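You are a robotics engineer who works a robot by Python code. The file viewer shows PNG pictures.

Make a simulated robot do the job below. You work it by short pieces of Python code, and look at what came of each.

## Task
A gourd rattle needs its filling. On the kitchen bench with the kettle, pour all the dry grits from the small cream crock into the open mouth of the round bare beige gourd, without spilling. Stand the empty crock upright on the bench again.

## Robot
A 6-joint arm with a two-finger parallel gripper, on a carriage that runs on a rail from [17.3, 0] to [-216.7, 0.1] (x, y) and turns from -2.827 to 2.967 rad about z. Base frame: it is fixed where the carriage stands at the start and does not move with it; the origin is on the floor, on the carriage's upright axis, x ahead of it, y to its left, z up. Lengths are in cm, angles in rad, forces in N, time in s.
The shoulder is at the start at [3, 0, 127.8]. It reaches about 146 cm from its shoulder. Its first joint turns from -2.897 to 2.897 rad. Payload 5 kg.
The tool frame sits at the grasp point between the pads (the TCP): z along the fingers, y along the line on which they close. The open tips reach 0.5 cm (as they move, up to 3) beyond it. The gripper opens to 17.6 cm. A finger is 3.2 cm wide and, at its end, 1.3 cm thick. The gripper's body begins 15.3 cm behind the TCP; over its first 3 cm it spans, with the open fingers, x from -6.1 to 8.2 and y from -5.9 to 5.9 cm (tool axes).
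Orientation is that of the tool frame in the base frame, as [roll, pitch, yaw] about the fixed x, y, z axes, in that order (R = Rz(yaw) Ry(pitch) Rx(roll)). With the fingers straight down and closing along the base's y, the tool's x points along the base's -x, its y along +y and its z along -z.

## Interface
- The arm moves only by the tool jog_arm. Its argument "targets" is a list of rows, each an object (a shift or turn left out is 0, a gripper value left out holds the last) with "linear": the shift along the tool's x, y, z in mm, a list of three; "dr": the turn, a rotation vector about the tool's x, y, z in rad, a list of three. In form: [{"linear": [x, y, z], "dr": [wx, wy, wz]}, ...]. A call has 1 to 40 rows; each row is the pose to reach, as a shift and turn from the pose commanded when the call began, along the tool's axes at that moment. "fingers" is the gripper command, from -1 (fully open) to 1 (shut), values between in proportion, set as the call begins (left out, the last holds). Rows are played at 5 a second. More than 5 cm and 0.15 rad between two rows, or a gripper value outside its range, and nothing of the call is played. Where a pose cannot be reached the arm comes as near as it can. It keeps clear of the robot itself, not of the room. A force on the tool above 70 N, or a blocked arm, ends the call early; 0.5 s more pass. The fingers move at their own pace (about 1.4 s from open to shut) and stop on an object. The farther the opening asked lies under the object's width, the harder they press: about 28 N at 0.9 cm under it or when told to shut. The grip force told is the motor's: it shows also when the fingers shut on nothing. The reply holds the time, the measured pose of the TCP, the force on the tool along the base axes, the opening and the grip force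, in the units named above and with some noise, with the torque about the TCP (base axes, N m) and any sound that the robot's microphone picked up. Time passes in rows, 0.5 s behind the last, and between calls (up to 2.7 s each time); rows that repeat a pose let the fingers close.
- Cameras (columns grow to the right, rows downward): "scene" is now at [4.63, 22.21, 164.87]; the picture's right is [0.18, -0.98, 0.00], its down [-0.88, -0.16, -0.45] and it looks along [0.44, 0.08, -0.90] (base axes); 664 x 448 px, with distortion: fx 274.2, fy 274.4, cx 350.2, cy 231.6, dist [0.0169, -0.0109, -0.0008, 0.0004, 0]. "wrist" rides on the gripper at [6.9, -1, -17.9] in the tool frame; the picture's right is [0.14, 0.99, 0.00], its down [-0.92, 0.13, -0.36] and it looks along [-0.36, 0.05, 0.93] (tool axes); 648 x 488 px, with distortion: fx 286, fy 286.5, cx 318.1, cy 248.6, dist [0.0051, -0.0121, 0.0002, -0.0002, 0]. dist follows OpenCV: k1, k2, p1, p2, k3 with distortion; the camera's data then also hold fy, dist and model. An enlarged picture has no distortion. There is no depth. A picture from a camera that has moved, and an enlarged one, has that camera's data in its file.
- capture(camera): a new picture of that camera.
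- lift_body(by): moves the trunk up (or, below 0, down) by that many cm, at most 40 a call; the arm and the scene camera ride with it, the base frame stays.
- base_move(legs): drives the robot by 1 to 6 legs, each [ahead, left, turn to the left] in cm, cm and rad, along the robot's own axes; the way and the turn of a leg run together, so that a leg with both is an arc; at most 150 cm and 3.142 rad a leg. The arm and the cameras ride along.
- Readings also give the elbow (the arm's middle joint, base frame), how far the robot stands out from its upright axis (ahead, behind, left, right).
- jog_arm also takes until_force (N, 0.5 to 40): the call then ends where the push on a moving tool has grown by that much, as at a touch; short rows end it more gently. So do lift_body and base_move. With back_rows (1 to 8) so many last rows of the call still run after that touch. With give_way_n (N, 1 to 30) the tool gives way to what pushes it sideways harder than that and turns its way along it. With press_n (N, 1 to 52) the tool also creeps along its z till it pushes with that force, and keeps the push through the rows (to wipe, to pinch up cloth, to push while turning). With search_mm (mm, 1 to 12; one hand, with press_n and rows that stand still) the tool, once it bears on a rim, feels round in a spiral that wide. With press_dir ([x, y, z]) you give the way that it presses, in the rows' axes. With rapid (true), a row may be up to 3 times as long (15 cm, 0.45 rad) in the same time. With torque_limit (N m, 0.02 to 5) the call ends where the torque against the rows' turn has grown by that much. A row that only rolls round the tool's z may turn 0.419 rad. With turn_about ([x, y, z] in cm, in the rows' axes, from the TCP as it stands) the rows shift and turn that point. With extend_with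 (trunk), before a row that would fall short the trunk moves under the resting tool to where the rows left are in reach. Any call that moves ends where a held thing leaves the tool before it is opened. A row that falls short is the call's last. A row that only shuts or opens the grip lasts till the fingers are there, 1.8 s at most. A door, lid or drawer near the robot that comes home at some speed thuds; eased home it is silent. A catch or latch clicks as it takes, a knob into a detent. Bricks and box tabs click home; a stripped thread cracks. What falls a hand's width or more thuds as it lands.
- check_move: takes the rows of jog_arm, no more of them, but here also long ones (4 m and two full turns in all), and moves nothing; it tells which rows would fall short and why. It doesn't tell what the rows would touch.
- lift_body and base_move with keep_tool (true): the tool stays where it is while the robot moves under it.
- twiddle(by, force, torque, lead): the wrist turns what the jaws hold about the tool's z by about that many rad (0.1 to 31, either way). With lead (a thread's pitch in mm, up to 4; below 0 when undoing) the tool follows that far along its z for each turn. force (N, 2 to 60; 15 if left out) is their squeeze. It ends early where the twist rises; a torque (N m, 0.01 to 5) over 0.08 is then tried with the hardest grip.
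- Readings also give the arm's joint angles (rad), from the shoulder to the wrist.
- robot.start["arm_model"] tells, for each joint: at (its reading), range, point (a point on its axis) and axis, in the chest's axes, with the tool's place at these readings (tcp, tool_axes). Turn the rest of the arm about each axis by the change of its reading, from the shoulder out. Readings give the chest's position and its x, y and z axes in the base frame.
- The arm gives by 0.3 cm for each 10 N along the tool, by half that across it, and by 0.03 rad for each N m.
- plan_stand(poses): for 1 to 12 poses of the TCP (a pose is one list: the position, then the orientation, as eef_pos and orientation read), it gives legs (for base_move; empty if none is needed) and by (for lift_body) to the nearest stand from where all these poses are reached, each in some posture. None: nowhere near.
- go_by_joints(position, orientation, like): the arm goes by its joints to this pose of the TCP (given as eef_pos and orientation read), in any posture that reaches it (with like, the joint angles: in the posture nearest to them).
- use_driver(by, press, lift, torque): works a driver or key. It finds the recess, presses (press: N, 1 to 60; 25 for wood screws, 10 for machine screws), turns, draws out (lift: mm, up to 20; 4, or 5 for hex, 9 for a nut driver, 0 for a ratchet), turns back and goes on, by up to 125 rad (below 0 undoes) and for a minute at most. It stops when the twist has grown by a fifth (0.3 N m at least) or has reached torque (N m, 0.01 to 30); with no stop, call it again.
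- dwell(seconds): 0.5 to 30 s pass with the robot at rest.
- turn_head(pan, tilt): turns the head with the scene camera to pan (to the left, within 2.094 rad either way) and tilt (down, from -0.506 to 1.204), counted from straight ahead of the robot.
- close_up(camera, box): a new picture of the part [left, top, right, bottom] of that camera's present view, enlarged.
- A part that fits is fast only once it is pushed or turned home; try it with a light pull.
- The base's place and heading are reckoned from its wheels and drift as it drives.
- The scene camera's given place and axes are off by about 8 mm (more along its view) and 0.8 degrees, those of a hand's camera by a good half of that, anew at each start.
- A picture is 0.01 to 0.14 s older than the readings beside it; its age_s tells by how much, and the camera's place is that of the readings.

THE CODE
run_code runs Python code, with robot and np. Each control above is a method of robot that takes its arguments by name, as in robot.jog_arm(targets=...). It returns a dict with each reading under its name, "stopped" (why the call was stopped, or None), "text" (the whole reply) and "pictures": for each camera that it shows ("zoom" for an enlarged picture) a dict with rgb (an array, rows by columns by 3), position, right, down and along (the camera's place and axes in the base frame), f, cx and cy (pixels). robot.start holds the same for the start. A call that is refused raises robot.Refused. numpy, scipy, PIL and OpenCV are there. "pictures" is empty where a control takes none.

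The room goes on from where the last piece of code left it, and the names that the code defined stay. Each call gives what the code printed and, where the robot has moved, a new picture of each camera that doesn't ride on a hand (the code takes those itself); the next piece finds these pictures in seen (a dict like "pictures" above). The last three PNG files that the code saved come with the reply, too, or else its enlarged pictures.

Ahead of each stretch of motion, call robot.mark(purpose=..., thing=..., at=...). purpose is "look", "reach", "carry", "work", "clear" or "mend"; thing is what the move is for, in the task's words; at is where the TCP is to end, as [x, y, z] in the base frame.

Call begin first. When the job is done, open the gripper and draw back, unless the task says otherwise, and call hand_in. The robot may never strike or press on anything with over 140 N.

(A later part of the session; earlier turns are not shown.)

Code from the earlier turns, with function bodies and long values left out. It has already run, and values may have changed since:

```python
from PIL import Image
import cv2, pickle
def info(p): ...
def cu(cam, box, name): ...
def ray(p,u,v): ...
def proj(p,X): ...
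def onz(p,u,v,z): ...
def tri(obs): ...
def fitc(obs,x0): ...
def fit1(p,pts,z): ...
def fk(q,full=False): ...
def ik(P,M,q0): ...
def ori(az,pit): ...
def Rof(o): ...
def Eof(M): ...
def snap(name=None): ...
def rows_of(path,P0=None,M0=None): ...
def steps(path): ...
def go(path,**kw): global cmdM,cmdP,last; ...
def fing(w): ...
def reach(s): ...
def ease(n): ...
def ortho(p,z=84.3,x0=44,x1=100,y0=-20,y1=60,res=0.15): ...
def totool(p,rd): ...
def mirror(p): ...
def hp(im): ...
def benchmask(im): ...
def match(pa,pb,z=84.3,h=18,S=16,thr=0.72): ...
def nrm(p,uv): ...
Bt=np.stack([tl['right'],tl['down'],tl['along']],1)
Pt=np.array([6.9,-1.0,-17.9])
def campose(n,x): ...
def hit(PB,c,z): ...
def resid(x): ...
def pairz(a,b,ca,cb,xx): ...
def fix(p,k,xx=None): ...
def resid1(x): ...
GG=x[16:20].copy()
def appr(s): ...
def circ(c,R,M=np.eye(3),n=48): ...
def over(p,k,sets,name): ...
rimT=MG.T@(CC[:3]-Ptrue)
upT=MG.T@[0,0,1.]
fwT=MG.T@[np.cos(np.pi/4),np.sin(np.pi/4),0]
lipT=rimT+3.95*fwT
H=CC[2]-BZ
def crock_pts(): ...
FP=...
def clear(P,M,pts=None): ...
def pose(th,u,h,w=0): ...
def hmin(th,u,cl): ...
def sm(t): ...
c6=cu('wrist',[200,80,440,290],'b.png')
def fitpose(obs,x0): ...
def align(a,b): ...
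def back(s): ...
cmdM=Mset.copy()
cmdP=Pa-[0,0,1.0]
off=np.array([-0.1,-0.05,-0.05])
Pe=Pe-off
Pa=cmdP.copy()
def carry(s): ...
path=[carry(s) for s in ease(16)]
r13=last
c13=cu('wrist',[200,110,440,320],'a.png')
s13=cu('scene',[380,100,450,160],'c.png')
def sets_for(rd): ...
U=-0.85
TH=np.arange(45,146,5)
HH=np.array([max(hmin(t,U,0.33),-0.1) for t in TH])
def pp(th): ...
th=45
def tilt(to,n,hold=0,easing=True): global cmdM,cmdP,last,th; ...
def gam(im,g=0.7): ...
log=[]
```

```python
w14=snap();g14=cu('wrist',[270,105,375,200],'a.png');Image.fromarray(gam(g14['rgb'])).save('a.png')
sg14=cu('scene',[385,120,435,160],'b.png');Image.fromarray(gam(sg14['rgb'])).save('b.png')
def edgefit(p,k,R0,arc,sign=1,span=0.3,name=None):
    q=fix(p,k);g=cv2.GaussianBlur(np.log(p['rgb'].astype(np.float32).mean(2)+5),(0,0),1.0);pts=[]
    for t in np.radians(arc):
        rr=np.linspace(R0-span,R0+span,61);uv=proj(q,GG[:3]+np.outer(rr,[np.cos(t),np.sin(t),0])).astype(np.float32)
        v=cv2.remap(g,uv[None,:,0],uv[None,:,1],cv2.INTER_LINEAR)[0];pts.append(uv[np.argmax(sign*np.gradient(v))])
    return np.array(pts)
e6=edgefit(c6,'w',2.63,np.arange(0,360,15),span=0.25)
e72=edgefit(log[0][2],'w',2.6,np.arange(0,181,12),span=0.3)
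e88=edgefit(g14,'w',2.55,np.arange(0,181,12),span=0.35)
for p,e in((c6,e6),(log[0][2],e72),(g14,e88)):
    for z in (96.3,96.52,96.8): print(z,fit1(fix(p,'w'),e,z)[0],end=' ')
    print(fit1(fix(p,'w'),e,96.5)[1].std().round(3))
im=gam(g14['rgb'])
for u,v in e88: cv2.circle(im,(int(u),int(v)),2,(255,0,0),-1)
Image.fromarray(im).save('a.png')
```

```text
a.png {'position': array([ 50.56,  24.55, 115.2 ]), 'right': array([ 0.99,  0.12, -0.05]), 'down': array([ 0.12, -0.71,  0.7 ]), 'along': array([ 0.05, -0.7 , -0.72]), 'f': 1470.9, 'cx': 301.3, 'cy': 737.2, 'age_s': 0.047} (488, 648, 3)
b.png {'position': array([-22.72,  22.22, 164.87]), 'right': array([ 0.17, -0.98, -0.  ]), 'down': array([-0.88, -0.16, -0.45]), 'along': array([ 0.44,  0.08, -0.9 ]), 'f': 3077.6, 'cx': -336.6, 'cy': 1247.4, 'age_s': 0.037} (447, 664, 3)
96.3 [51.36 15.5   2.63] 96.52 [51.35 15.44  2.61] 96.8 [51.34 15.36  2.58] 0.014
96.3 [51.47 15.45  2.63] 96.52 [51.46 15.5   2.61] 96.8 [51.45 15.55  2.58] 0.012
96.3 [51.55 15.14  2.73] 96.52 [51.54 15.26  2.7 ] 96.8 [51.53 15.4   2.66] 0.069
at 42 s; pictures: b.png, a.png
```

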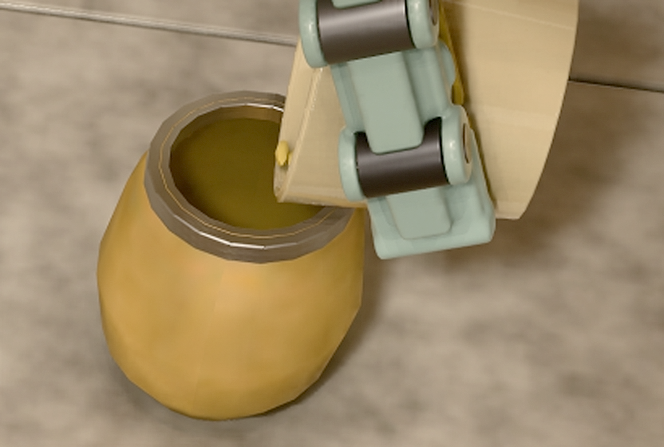

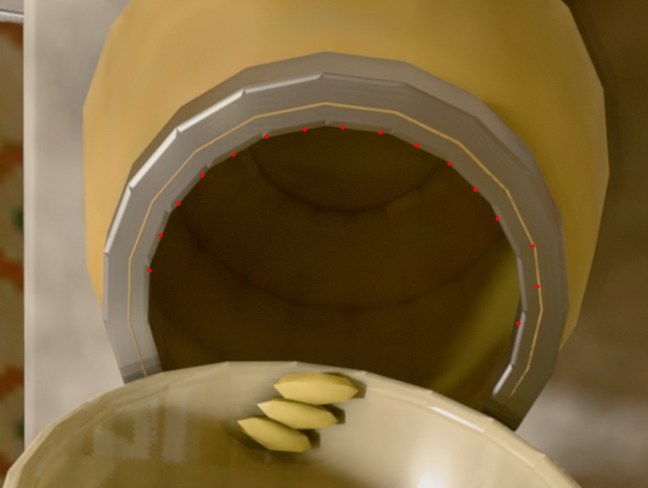

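```python
ee=np.delete(e88,[1,2],0)
for z in (96.3,96.52,96.8): print(z,*fit1(fix(g14,'w'),ee,z))
# crock rim in the camera's own frame
a88=log[-1][2];q=fix(a88,'w');Pq,Mq=np.array(last['eef_pos']),Rof(last['orientation'])
print('lip (reading)',Pq+Mq@lipT,'lip (cmd)',cmdP+off+cmdM@lipT,GG)
# tool pose implied by the camera's place
Bq=np.stack([a88['right'],a88['down'],a88['along']],1);Mi=Bq@np.linalg.inv(Bt);Pi=a88['position']-Mi@Pt
print('lip (cam)',Pi+Mi@lipT,Pi)
print('lip by rays',tri([(fix(g14,'w'),300,361),(fix(sg14,'s'),287,163)]))
```

```text
96.3 [51.49 15.23  2.64] [ 0.    0.   -0.01  0.01 -0.    0.01 -0.01 -0.01  0.02 -0.01  0.01 -0.   -0.01  0.01]
96.52 [51.48 15.34  2.61] [ 0.    0.   -0.01  0.01 -0.    0.01 -0.01 -0.01  0.02 -0.01  0.01 -0.   -0.01  0.01]
96.8 [51.47 15.49  2.57] [ 0.    0.   -0.01  0.01 -0.    0.01 -0.01 -0.01  0.02 -0.01  0.01 -0.   -0.01  0.01]
lip (reading) [51.47 14.69 96.83] lip (cmd) [51.48 14.76 96.83] [51.48 15.61 96.52  2.63]
lip (cam) [51.56 14.74 96.86] [ 51.54  11.21 101.42]
lip by rays (array([51.15, 14.72, 97.02]), [np.float64(0.11269735732980371), np.float64(0.11269735732981591)])
at 42 s; pictures: none, as the robot has not moved
```

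```python
GG[:3]=[51.48,15.48,96.6];U=-0.8
tilt(95,18,easing=False)
```

```text
clear 0.35
['time_s: 45.5', 'eef_pos: [51.76, 11.93, 101.66]', 'orientation: [-3.14, 0.525, 1.565]', 'ft_force: [-0.4, -0.6, -2.3]', 'moment: [0.07, -0.03, 0.0]', 'width: 7.47', 'grasp_force: 27.4']
err [ 0.18  0.14 -0.03]
at 46 s; pictures: scene, a.png, b.png, c.png
```

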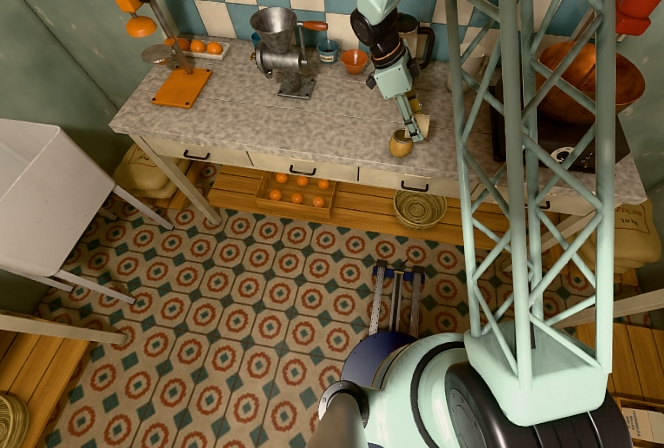

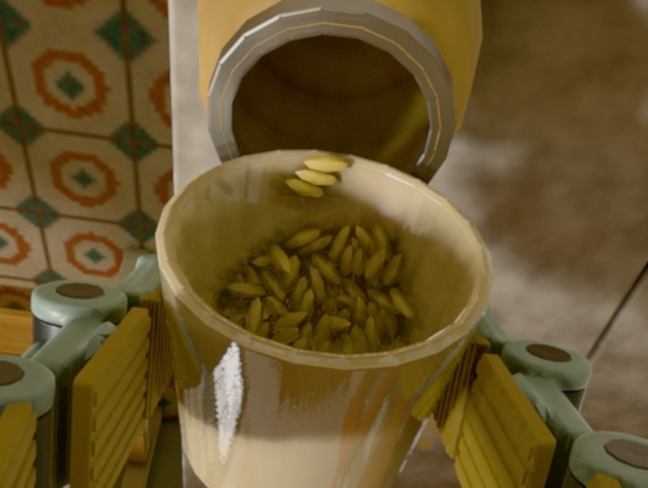

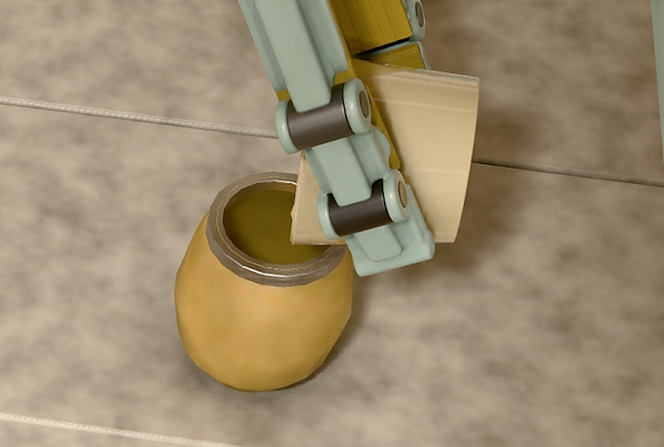

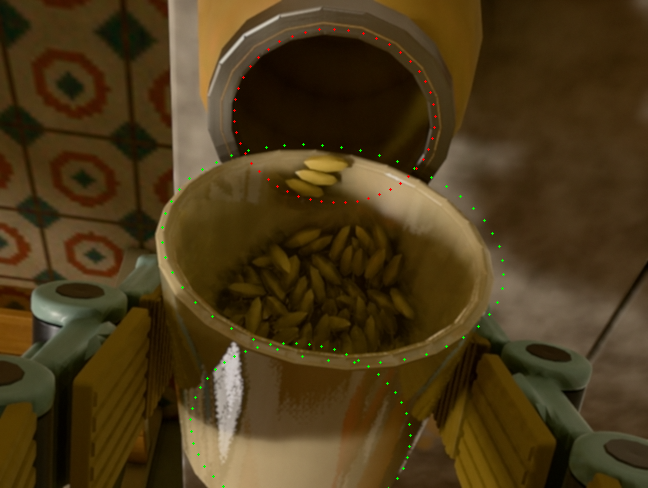

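```python
tilt(101,18,easing=False)
```

```text
clear 0.35
['time_s: 49.5', 'eef_pos: [51.66, 12.23, 101.86]', 'orientation: [3.141, 0.628, 1.563]', 'ft_force: [0.3, 0.0, -2.3]', 'moment: [0.03, 0.02, -0.08]', 'width: 7.47', 'grasp_force: 27.6']
err [ 0.08 -0.09  0.05]
at 50 s; pictures: scene, a.png, b.png, c.png
```

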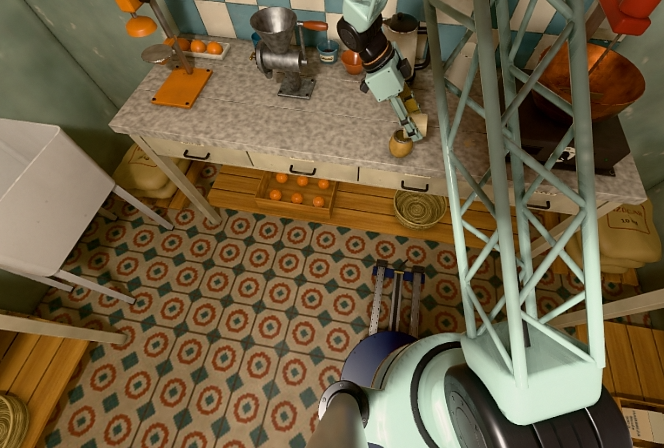

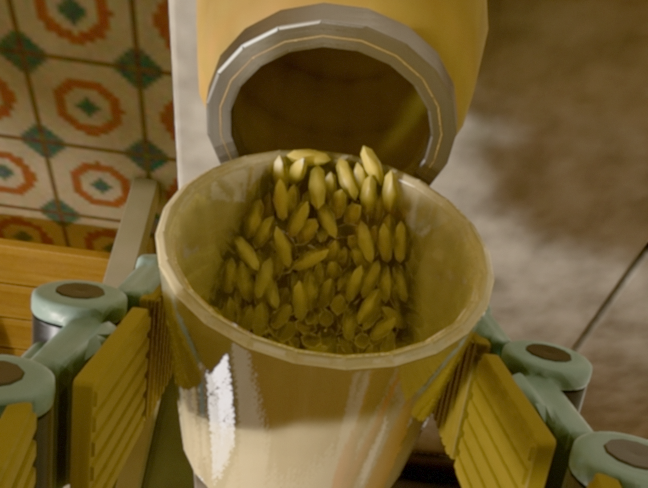

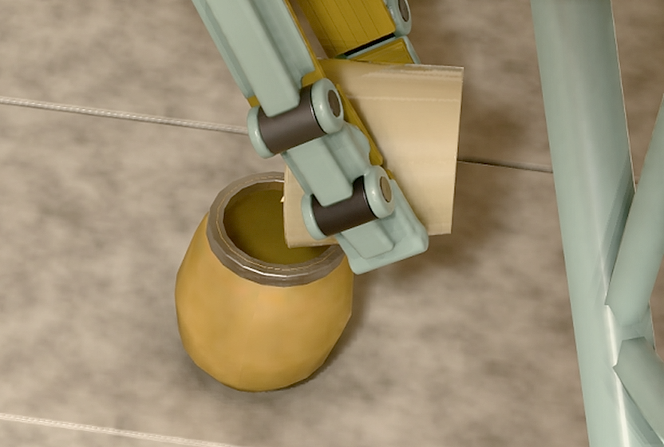

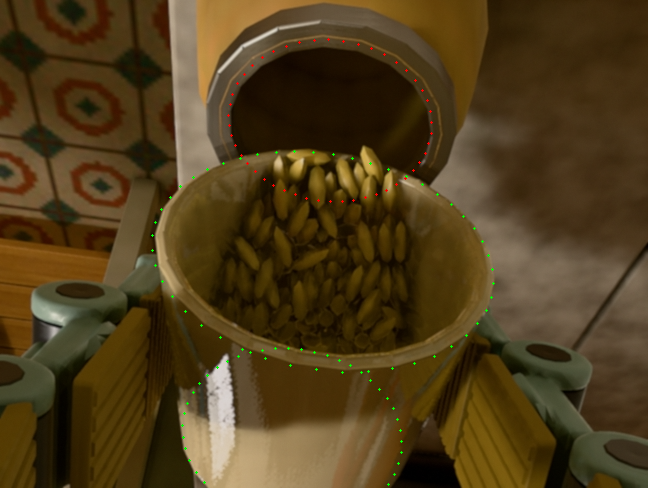

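```python
tilt(105,20,easing=False)
```

```text
clear 0.39
['time_s: 53.8', 'eef_pos: [51.43, 12.57, 101.93]', 'orientation: [-3.136, 0.698, 1.57]', 'ft_force: [-0.2, 0.5, -1.7]', 'moment: [0.06, -0.02, 0.02]', 'width: 7.47', 'grasp_force: 27.5']
err [-0.15 -0.12 -0.01]
at 54 s; pictures: scene, a.png, b.png, c.png
```

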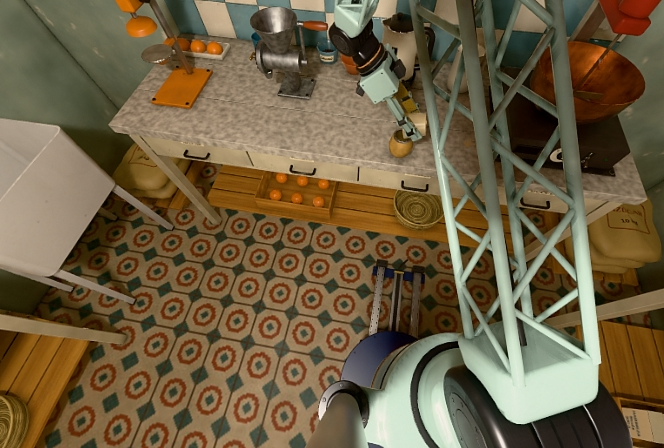

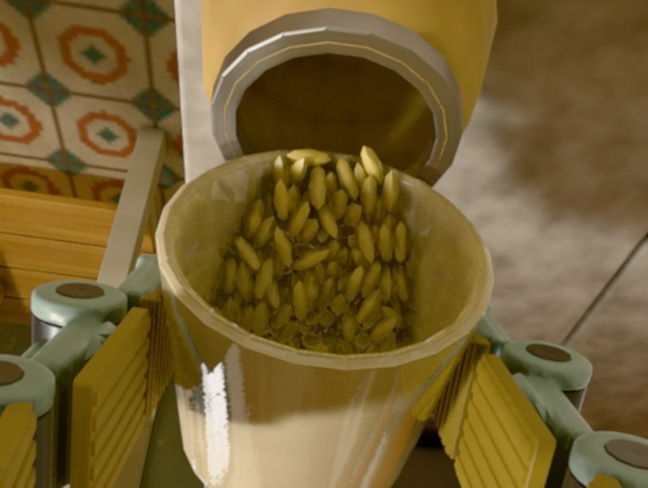

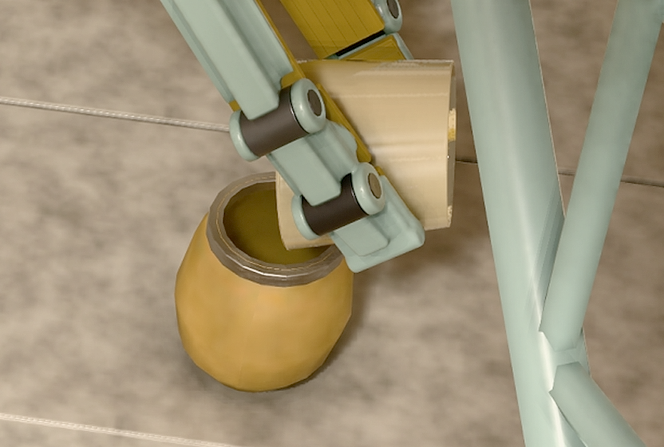

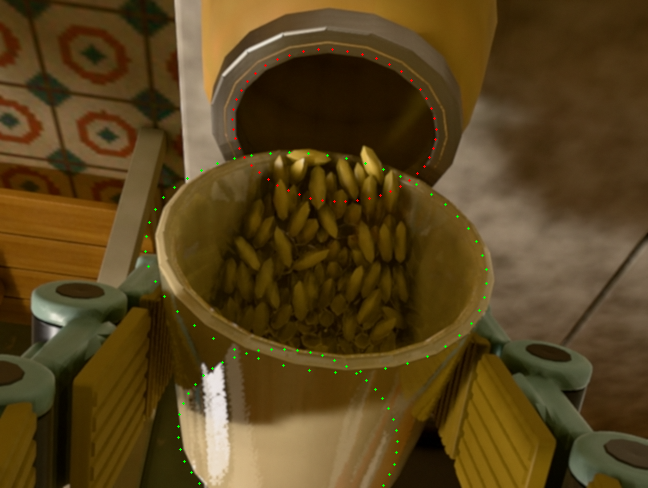

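```python
HH=np.array([max(hmin(t,U,0.33),-0.3) for t in TH]);H105=np.interp(105,TH,HH);print(HH)
HH[TH<=105]=np.maximum(HH[TH<=105],-0.1)
tilt(108.5,22,easing=False)
```

```text
[ 2.56  2.2   1.88  1.56  1.32  1.04  0.84  0.6   0.4   0.24  0.08 -0.08 -0.24 -0.3  -0.3  -0.3  -0.3  -0.3  -0.28 -0.24 -0.16]
clear 0.47
['time_s: 58.3', 'eef_pos: [51.54, 12.89, 102.04]', 'orientation: [-3.14, 0.757, 1.567]', 'ft_force: [-0.8, 0.5, -1.7]', 'moment: [0.04, 0.03, 0.03]', 'width: 7.47', 'grasp_force: 27.2']
err [-0.04 -0.14  0.12]
at 58 s; pictures: scene, a.png, b.png, c.png
```

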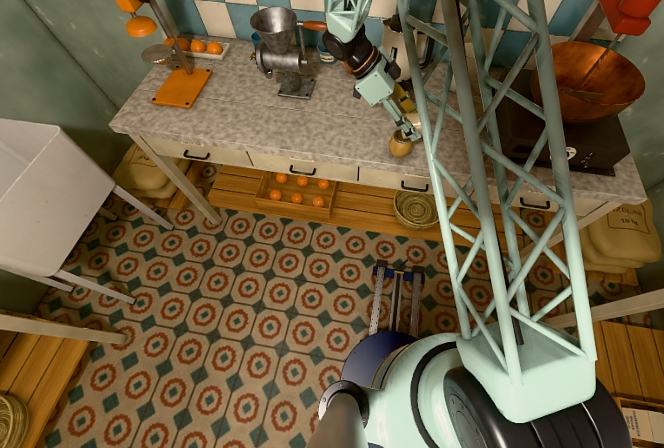

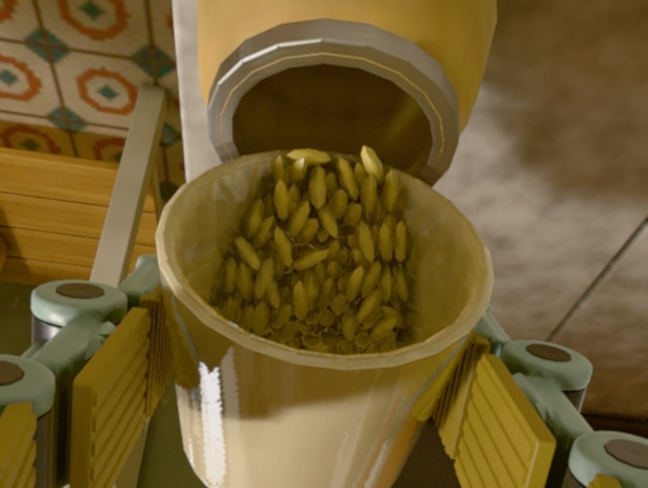

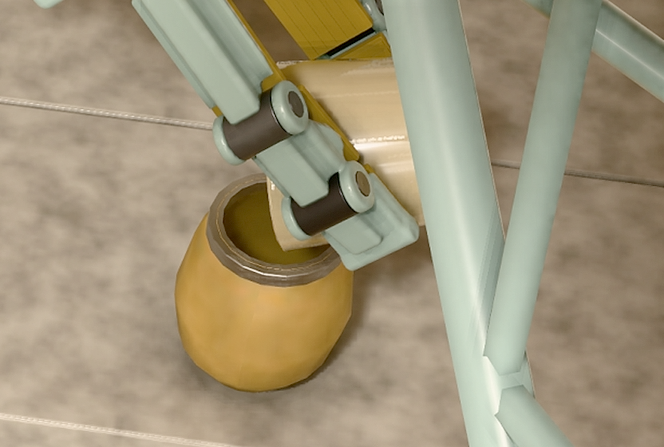

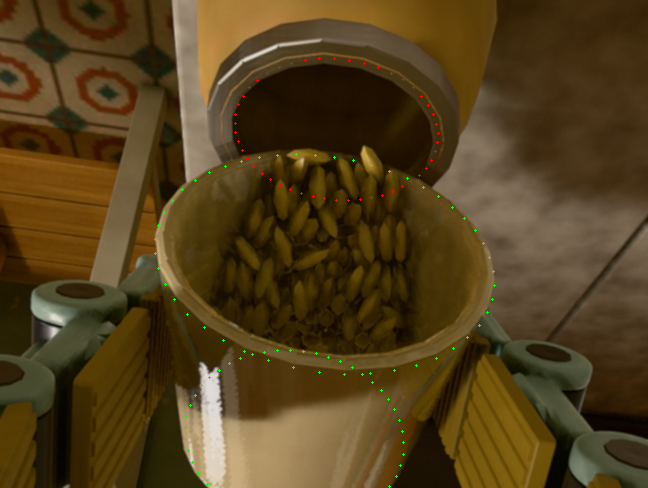

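```python
def pp(th):
    u=-0.8-0.17*sm((th-108.5)/2.0)
    P,M=pose(th,u,np.interp(th,TH,HH));return P-off,M
tilt(112,22,easing=False)
```

```text
clear 0.4
['time_s: 62.9', 'eef_pos: [51.56, 13.08, 101.98]', 'orientation: [3.138, 0.817, 1.567]', 'ft_force: [-0.9, -0.3, -1.8]', 'moment: [0.03, -0.02, 0.03]', 'width: 7.47', 'grasp_force: 27.5']
err [-0.02 -0.11  0.03]
at 63 s; pictures: scene, a.png, b.png, c.png
```

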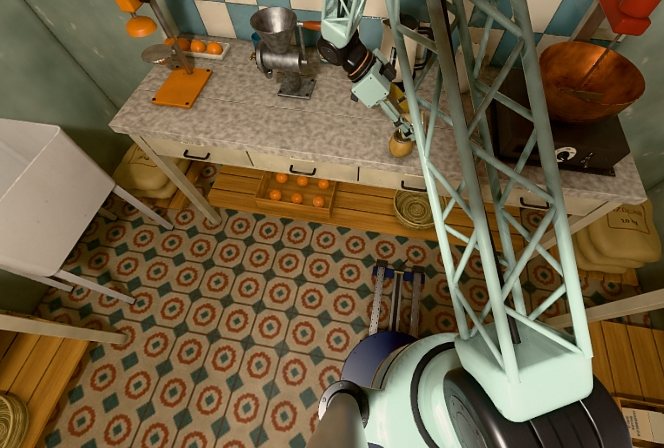

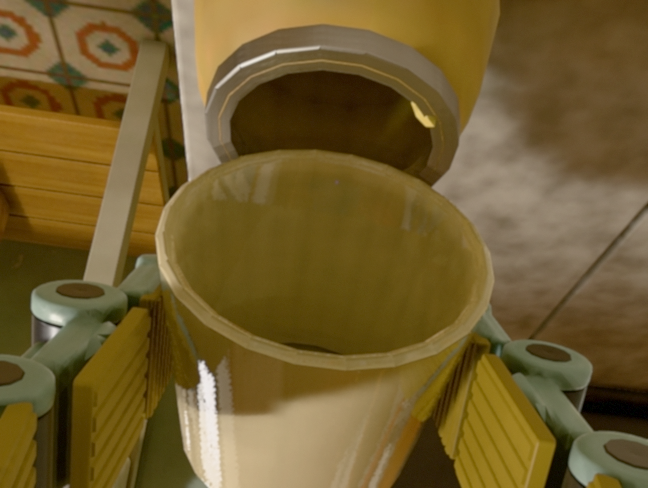

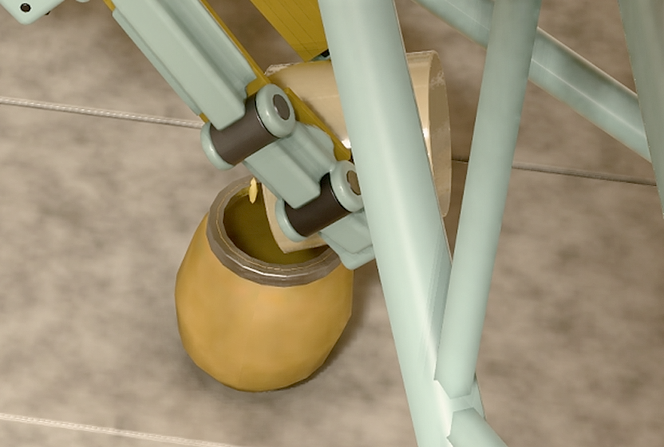

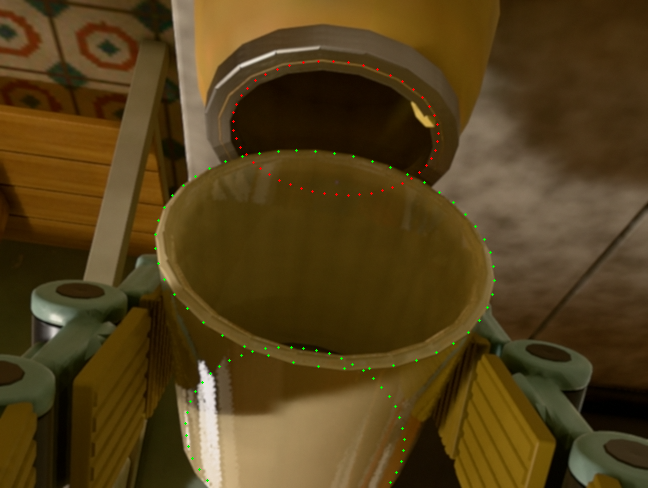

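```python
a=cu('wrist',[300,120,400,195],'a.png');Image.fromarray(gam(a['rgb'])).save('a.png');ga=a
b=cu('wrist',[270,215,370,290],'b.png');Image.fromarray(gam(b['rgb'],0.55)).save('b.png')
w15=snap('c.png')
```

```text
a.png {'position': array([ 50.6 ,  30.92, 109.26]), 'right': array([ 0.99,  0.09, -0.1 ]), 'down': array([ 0.13, -0.37,  0.92]), 'along': array([ 0.05, -0.93, -0.38]), 'f': 1852.7, 'cx': 117.1, 'cy': 832.8, 'age_s': 0.049} (488, 648, 3)
b.png {'position': array([ 50.6 ,  30.92, 109.26]), 'right': array([ 0.99,  0.09, -0.1 ]), 'down': array([ 0.13, -0.37,  0.92]), 'along': array([ 0.05, -0.93, -0.38]), 'f': 1852.7, 'cx': 311.5, 'cy': 218.6, 'age_s': 0.049} (488, 648, 3)
at 63 s; pictures: a.png, b.png, c.png
```

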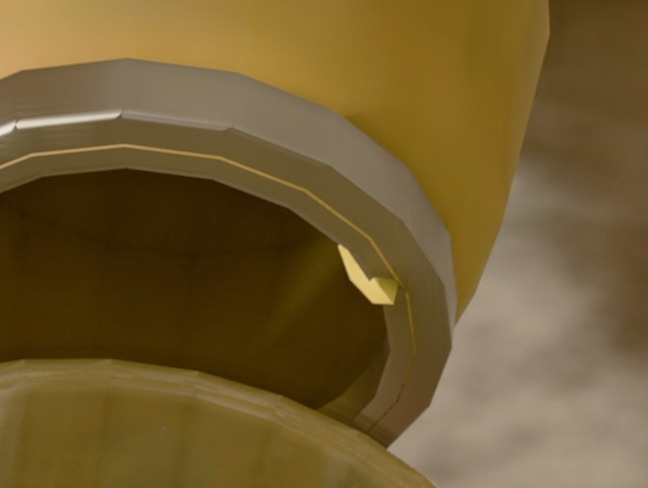

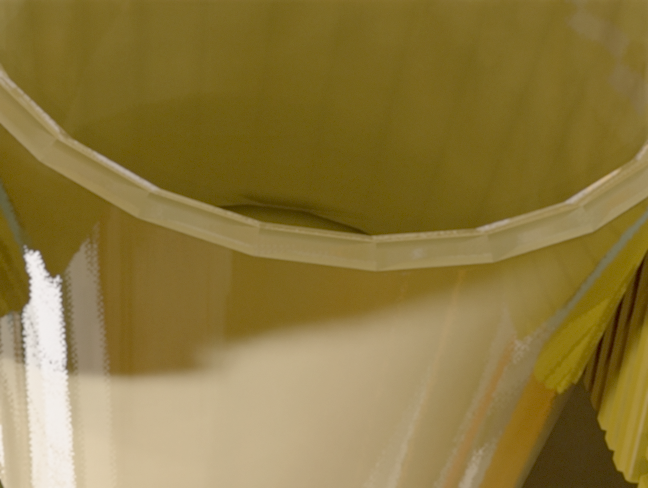

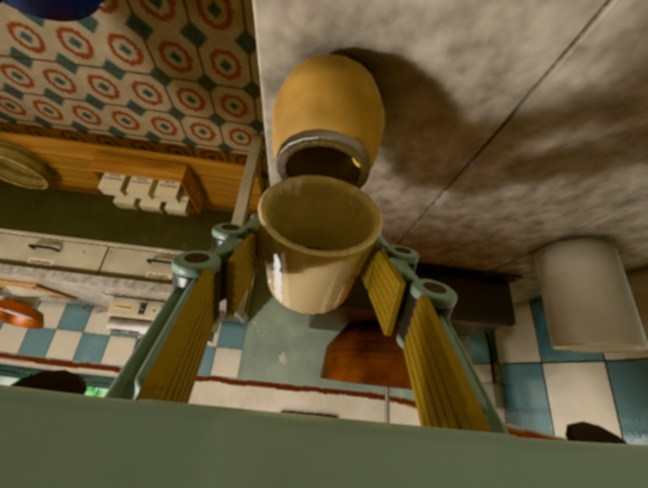

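```python
gs=cu('scene',[385,120,430,150],'a.png')
b=cu('scene',[330,90,480,200],'b.png')
```

```text
a.png {'position': array([-22.72,  22.23, 164.87]), 'right': array([ 0.17, -0.98,  0.  ]), 'down': array([-0.88, -0.16, -0.45]), 'along': array([ 0.44,  0.08, -0.9 ]), 'f': 4044.9, 'cx': -510.2, 'cy': 1642.7, 'age_s': 0.039} (447, 664, 3)
b.png {'position': array([-22.72,  22.23, 164.87]), 'right': array([ 0.17, -0.98,  0.  ]), 'down': array([-0.88, -0.16, -0.45]), 'along': array([ 0.44,  0.08, -0.9 ]), 'f': 1120.0, 'cx': 109.2, 'cy': 575.2, 'age_s': 0.039} (447, 664, 3)
at 63 s; pictures: a.png, b.png
```

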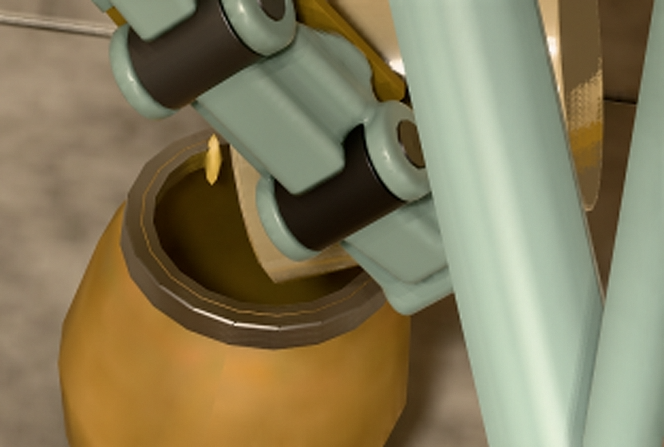

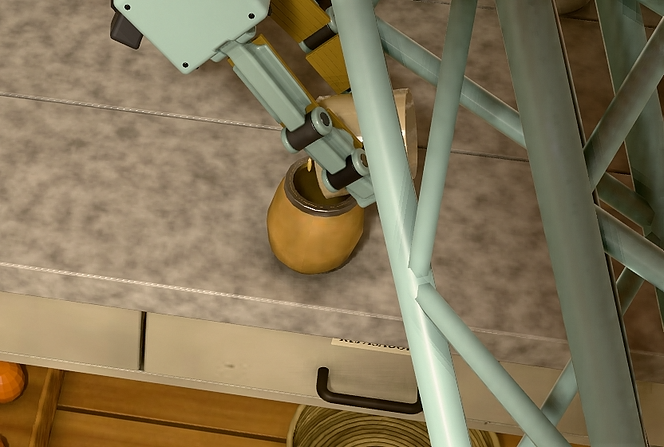

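```python
tilt(124,10)
ga=cu('wrist',[300,120,400,195],'c.png');Image.fromarray(gam(ga['rgb'])).save('c.png')
```

```text
clear 0.38
['time_s: 65.2', 'eef_pos: [51.49, 14.17, 102.12]', 'orientation: [-3.14, 1.027, 1.569]', 'ft_force: [-0.4, 0.1, -0.7]', 'moment: [0.02, 0.0, 0.0]', 'width: 7.47', 'grasp_force: 27.9']
err [-0.09 -0.22  0.01]
c.png {'position': array([ 50.66,  33.41, 105.61]), 'right': array([ 0.99,  0.07, -0.12]), 'down': array([ 0.13, -0.17,  0.98]), 'along': array([ 0.05, -0.98, -0.18]), 'f': 1852.7, 'cx': 117.1, 'cy': 832.8, 'age_s': 0.021} (488, 648, 3)
at 65 s; pictures: scene, a.png, b.png, c.png
```

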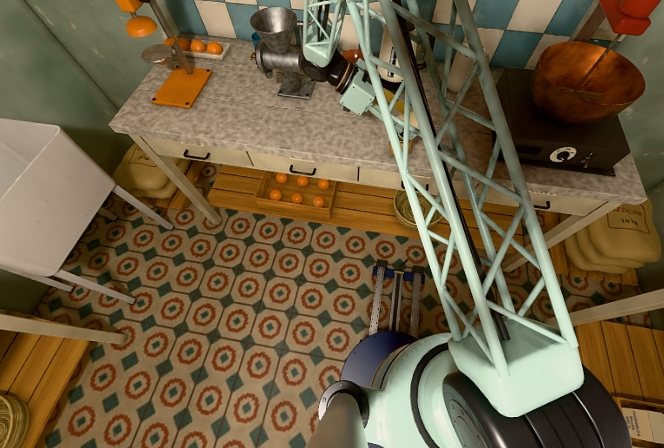

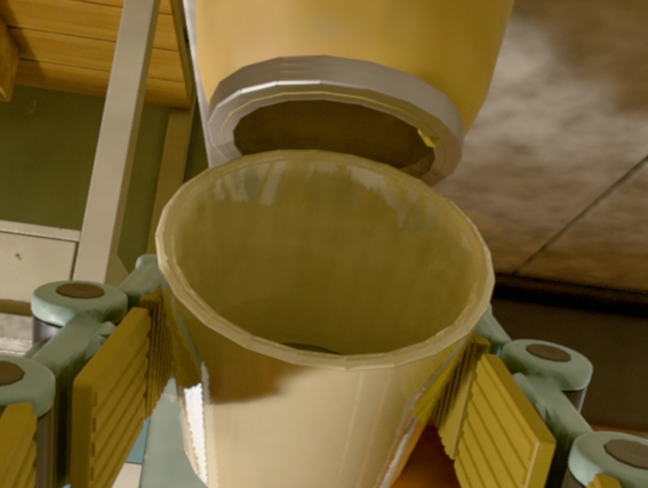

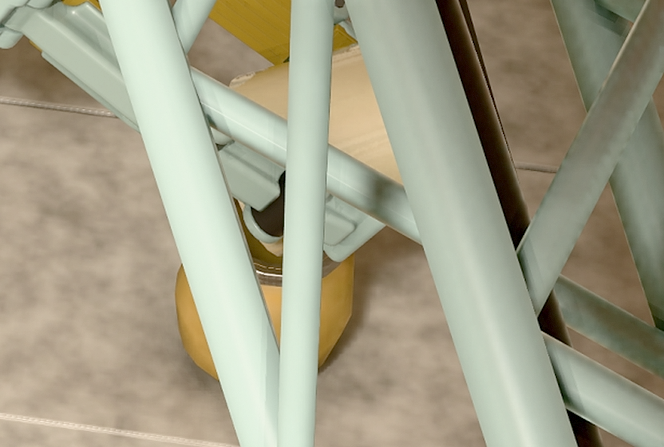

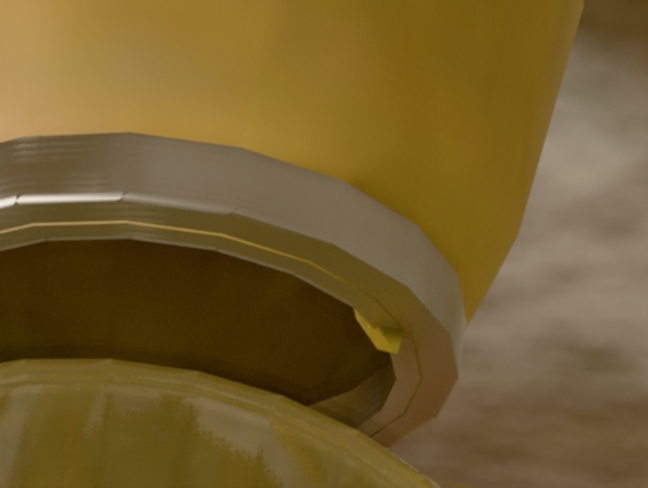

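```python
ga0=a if False else None
ga112=dict(log[-2][2])
# 112-degree close-up parameters
ga112=dict(ga112);ga112.update(f=1852.7,cx=117.1,cy=832.8)
A,B_,S_=fix(ga112,'w'),fix(ga,'w'),fix(gs,'s')
for nm,o in dict(inner=[(A,340,245),(B_,356,311),(S_,212,185)],outer=[(A,397,287),(B_,402,338),(S_,213,134)],top=[(A,380,303),(B_,388,352),(S_,213,145)]).items():
    X,e=tri(o);print(nm,X-GG[:3],np.round(e,2))
# where the rim is in these same views
for q,pts in((A,[(20,185),(45,176),(127,168),(215,181),(290,208),(383,305),(388,345)]),(B_,[(0,252),(48,241),(130,239),(215,251),(295,277),(392,360),(394,380)])):
    print(fit1(q,pts,96.6)[0],fit1(q,pts,96.8)[0],fit1(q,pts,96.4)[0])
print(fit1(S_,[(152,215),(160,188),(180,168),(170,262),(205,290),(250,303),(300,303),(345,290)],96.6))
print('inner on plane',[ (onz(q,*uv,96.55)-GG[:3]) for q,uv in((A,(340,245)),(S_,(212,185)),(A,(397,287)),(S_,(213,134)))])
```

```text
inner [ 1.76  1.3  -0.36] [0.05 0.35 0.37]
outer [2.35 1.56 0.25] [0.09 0.1  0.09]
top [2.18 1.46 0.3 ] [0.15 0.19 0.26]
[51.42 15.18  2.61] [51.41 15.44  2.57] [51.43 14.92  2.65]
[51.56 15.13  2.64] [51.54 15.56  2.58] [51.58 14.71  2.69]
(array([51.34, 15.58,  2.62]), array([ 0.03,  0.02, -0.05,  0.02,  0.02, -0.05, -0.05,  0.06]))
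inner on plane [array([ 1.68,  1.58, -0.05]), array([ 0.91,  1.45, -0.05]), array([ 2.39,  1.09, -0.05]), array([ 2.57,  1.58, -0.05])]
at 65 s; pictures: none, as the robot has not moved
```

```python
def lp(dx,dy,h,t=124):
    P,M=pose(t,dy,h,-dx);return P-off,M
path=[lp(0.1,-0.8,0.1),lp(0.5,-0.3,0.55),lp(1.2,0.4,0.85),lp(1.9,1.15,0.9),lp(2.35,1.65,0.8),lp(2.5,1.8,0.7)]
print([round(float(clear(P+off,M)),2) for P,M in path],round(clear(path[-1][0]+off,path[-1][1],FP),1))
robot.mark(purpose='work',thing='last grit on the rim of the gourd',at=path[-1][0].tolist())
go(path)
n1=cu('wrist',[230,110,390,230],'a.png');Image.fromarray(gam(n1['rgb'])).save('a.png')
n2=cu('scene',[380,115,430,152],'b.png')
over(n1,'w',sets_for(last),'c.png')
```

```text
[0.69, 0.94, 1.0, 0.89, 0.78, 0.68] 3.3
time_s: 66.7
eef_pos: [53.9, 17.12, 103.21]
orientation: [-3.142, 1.034, 1.569]
ft_force: [0.2, 0.0, -1.3]
moment: [0.01, 0.03, -0.02]
width: 7.47
grasp_force: 27.4
joint angles: [-0.531, 1.068, 0.0, 1.431, -0.846, 1.421, 2.592]
elbow: [26.23, 29.74, 155.18]
joints allow a turn about the tool's z of: [0.349, -5.585]
trunk travel left (down, up): [-24.5, 10.5]
robot x, y, heading: [-27.46, 0.11, -0.005]
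stands out: [88.0, 212.3, 52.4, 24.7]
chest position: [-27.52, 0.1, 127.75]
chest axes: [[1.0, -0.004, -0.0001], [0.004, 1.0, 0.0], [0.0001, 0.0, 1.0]]
head pan, tilt: [0.18, 1.108]
err [-0.18 -0.04  0.1 ] [-0.24 -0.01 -0.08]
a.png {'position': array([ 53.13,  36.11, 106.33]), 'right': array([ 0.99,  0.07, -0.12]), 'down': array([ 0.13, -0.16,  0.98]), 'along': array([ 0.05, -0.98, -0.17]), 'f': 1158.6, 'cx': 356.5, 'cy': 561.5, 'age_s': 0.024} (488, 648, 3)
b.png {'position': array([-22.72,  22.23, 164.87]), 'right': array([ 0.17, -0.98,  0.  ]), 'down': array([-0.88, -0.16, -0.45]), 'along': array([ 0.44,  0.08, -0.9 ]), 'f': 3331.1, 'cx': -331.6, 'cy': 1410.1, 'age_s': 0.047} (447, 664, 3)
at 67 s; pictures: scene, a.png, b.png, c.png
```

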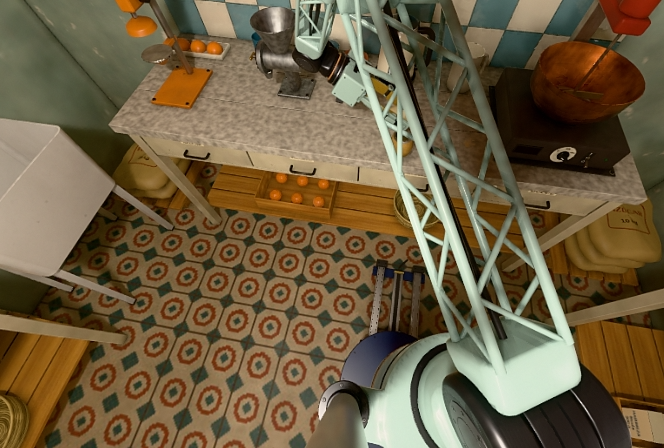

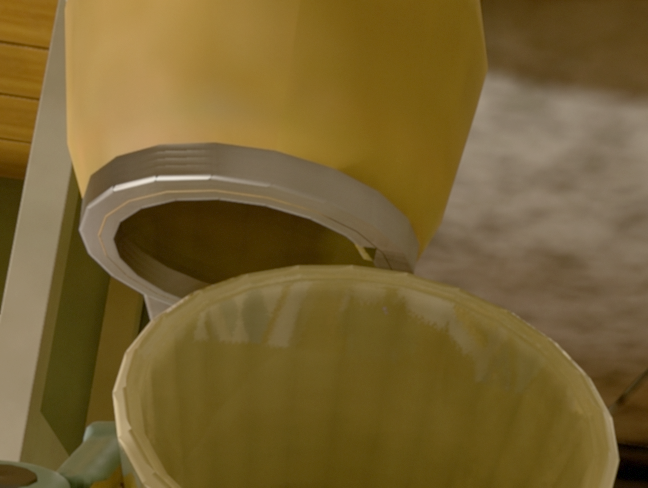

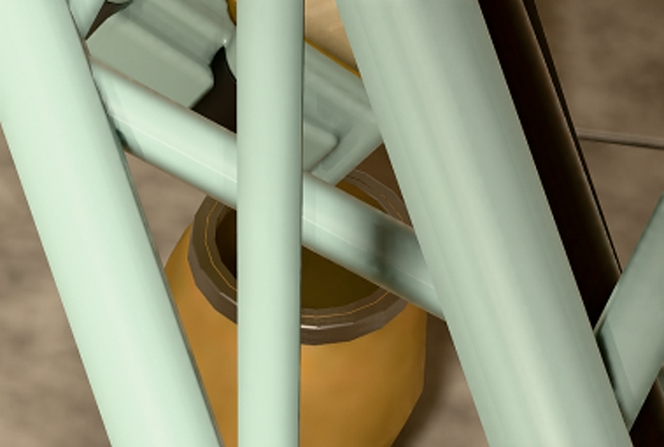

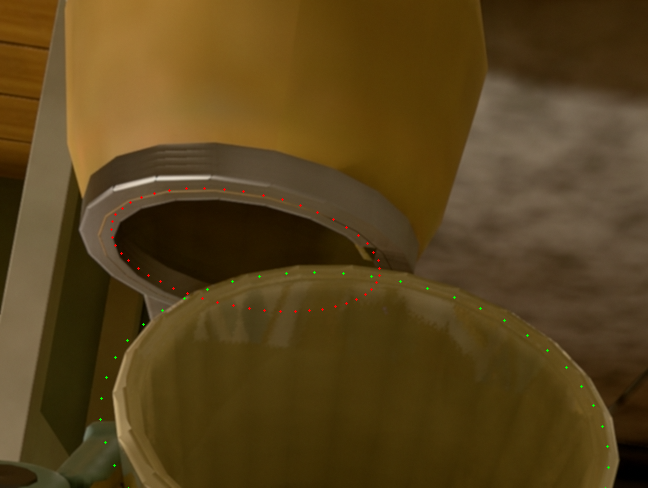

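```python
path=[lp(2.5,1.8,0.4),lp(2.45,1.72,0.2),lp(2.25,1.55,0.12),lp(1.9,1.3,0.1),lp(1.5,0.95,0.1),lp(1.05,0.5,0.1),lp(0.6,0.0,0.2),lp(0.3,-0.4,0.4)]
robot.mark(purpose='work',thing='last grit on the rim of the gourd',at=path[-1][0].tolist())
go(path,until_force=3.0)
n1=cu('wrist',[250,110,410,230],'a.png');Image.fromarray(gam(n1['rgb'])).save('a.png')
n2=cu('scene',[380,115,430,152],'b.png')
```

```text
time_s: 69.0
eef_pos: [51.82, 14.92, 103.02]
orientation: [-3.141, 1.031, 1.568]
ft_force: [0.3, 0.4, -1.0]
moment: [0.03, 0.02, 0.05]
width: 7.47
grasp_force: 27.3
joint angles: [-0.522, 1.038, 0.0, 1.52, -0.862, 1.374, 2.634]
elbow: [26.31, 28.85, 156.95]
joints allow a turn about the tool's z of: [0.349, -5.585]
trunk travel left (down, up): [-24.5, 10.5]
robot x, y, heading: [-27.46, 0.11, -0.005]
stands out: [85.9, 212.3, 50.1, 24.7]
chest position: [-27.52, 0.11, 127.75]
chest axes: [[1.0, -0.004, -0.0001], [0.004, 1.0, -0.0001], [0.0001, 0.0001, 1.0]]
head pan, tilt: [0.18, 1.108]
err [-0.06 -0.04  0.21] [-0.07  0.02 -0.19]
a.png {'position': array([ 50.92,  33.94, 106.06]), 'right': array([ 0.99,  0.07, -0.12]), 'down': array([ 0.13, -0.16,  0.98]), 'along': array([ 0.05, -0.98, -0.17]), 'f': 1158.0, 'cx': 275.6, 'cy': 561.4, 'age_s': 0.045} (488, 648, 3)
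b.png {'position': array([-22.72,  22.24, 164.87]), 'right': array([ 0.17, -0.98,  0.  ]), 'down': array([-0.88, -0.16, -0.45]), 'along': array([ 0.44,  0.08, -0.9 ]), 'f': 3331.1, 'cx': -331.6, 'cy': 1410.1, 'age_s': 0.036} (447, 664, 3)
at 69 s; pictures: scene, a.png, b.png
```

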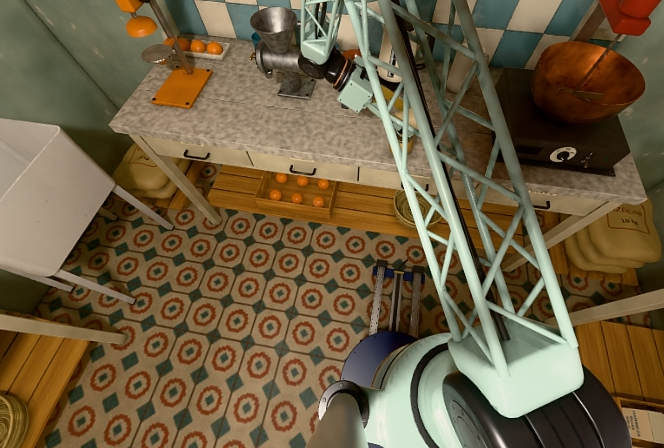

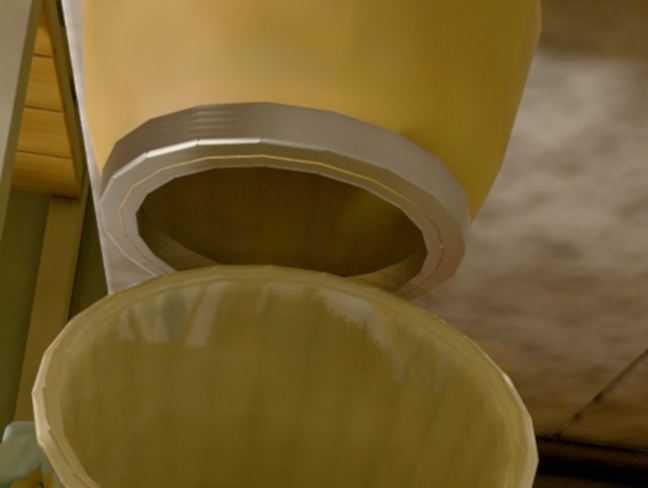

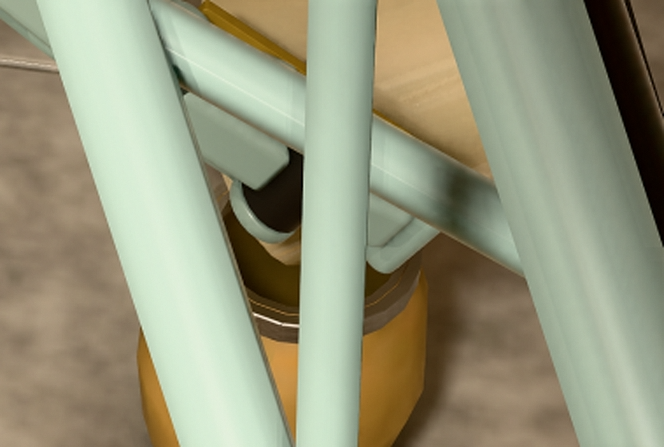

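```python
off=np.array([-0.08,-0.08,0.03])
Pa=cmdP.copy();Pm=np.array([53.0,7.0,102.5])
def ret(s):
    c=Pa+[0,-1.5,3.0]
    return (1-s)**2*Pa+2*s*(1-s)*c+s*s*Pm,ori(90-5*s*s,149-(149-72)*s)
path=[ret(s) for s in ease(18)]
print(steps(path),[round(float(min(clear(P+off,M),clear(P+off,M,FP))),1) for P,M in path])
assert min(clear(P+off,M) for P,M in path)>0.6
robot.mark(purpose='carry',thing='empty crock',at=Pm.tolist())
go(path)
w16=snap('c.png');r16=last
uv=proj(fix(w16,'w'),GG[:3])[0];print(uv)
g16=cu('wrist',[int(uv[0]-70),int(uv[1]-50),int(uv[0]+70),int(uv[1]+55)],'a.png');Image.fromarray(gam(g16['rgb'],0.5)).save('a.png')
s16=cu('scene',[340,90,480,190],'b.png')
```

```text
(np.float64(0.6939532945191285), 0.09332017361920046) [1.1, 1.4, 1.6, 1.9, 2.2, 2.5, 2.9, 3.2, 3.2, 3.2, 3.2, 3.2, 3.2, 3.2, 3.3, 3.4, 3.5, 3.6]
time_s: 73.0
eef_pos: [53.01, 6.99, 102.52]
orientation: [-3.139, -0.314, 1.483]
ft_force: [-0.5, 1.0, -1.1]
moment: [-0.03, 0.01, 0.02]
width: 7.47
grasp_force: 26.7
joint angles: [0.04, 0.759, 0.0, 1.826, 0.56, 0.621, 1.145]
elbow: [23.5, -2.34, 171.65]
joints allow a turn about the tool's z of: [1.745, -4.014]
trunk travel left (down, up): [-24.5, 10.5]
robot x, y, heading: [-27.46, 0.11, -0.005]
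stands out: [87.0, 212.3, 36.3, 24.7]
chest position: [-27.53, 0.11, 127.75]
chest axes: [[1.0, -0.004, 0.0], [0.004, 1.0, -0.0001], [0.0, 0.0001, 1.0]]
head pan, tilt: [0.18, 1.108]
err [ 0.01 -0.01  0.02] [0.   0.14 0.02]
[298.55 153.8 ]
a.png {'position': array([ 52.15,   8.1 , 121.72]), 'right': array([1.  , 0.05, 0.04]), 'down': array([ 0.04, -1.  ,  0.06]), 'along': array([ 0.04, -0.06, -1.  ]), 'f': 1324.2, 'cx': 416.8, 'cy': 674.0, 'age_s': 0.02} (488, 648, 3)
b.png {'position': array([-22.73,  22.24, 164.87]), 'right': array([ 0.17, -0.98,  0.  ]), 'down': array([-0.88, -0.16, -0.45]), 'along': array([ 0.44,  0.08, -0.9 ]), 'f': 1232.2, 'cx': 64.5, 'cy': 632.8, 'age_s': 0.044} (447, 664, 3)
at 73 s; pictures: scene, c.png, a.png, b.png
```

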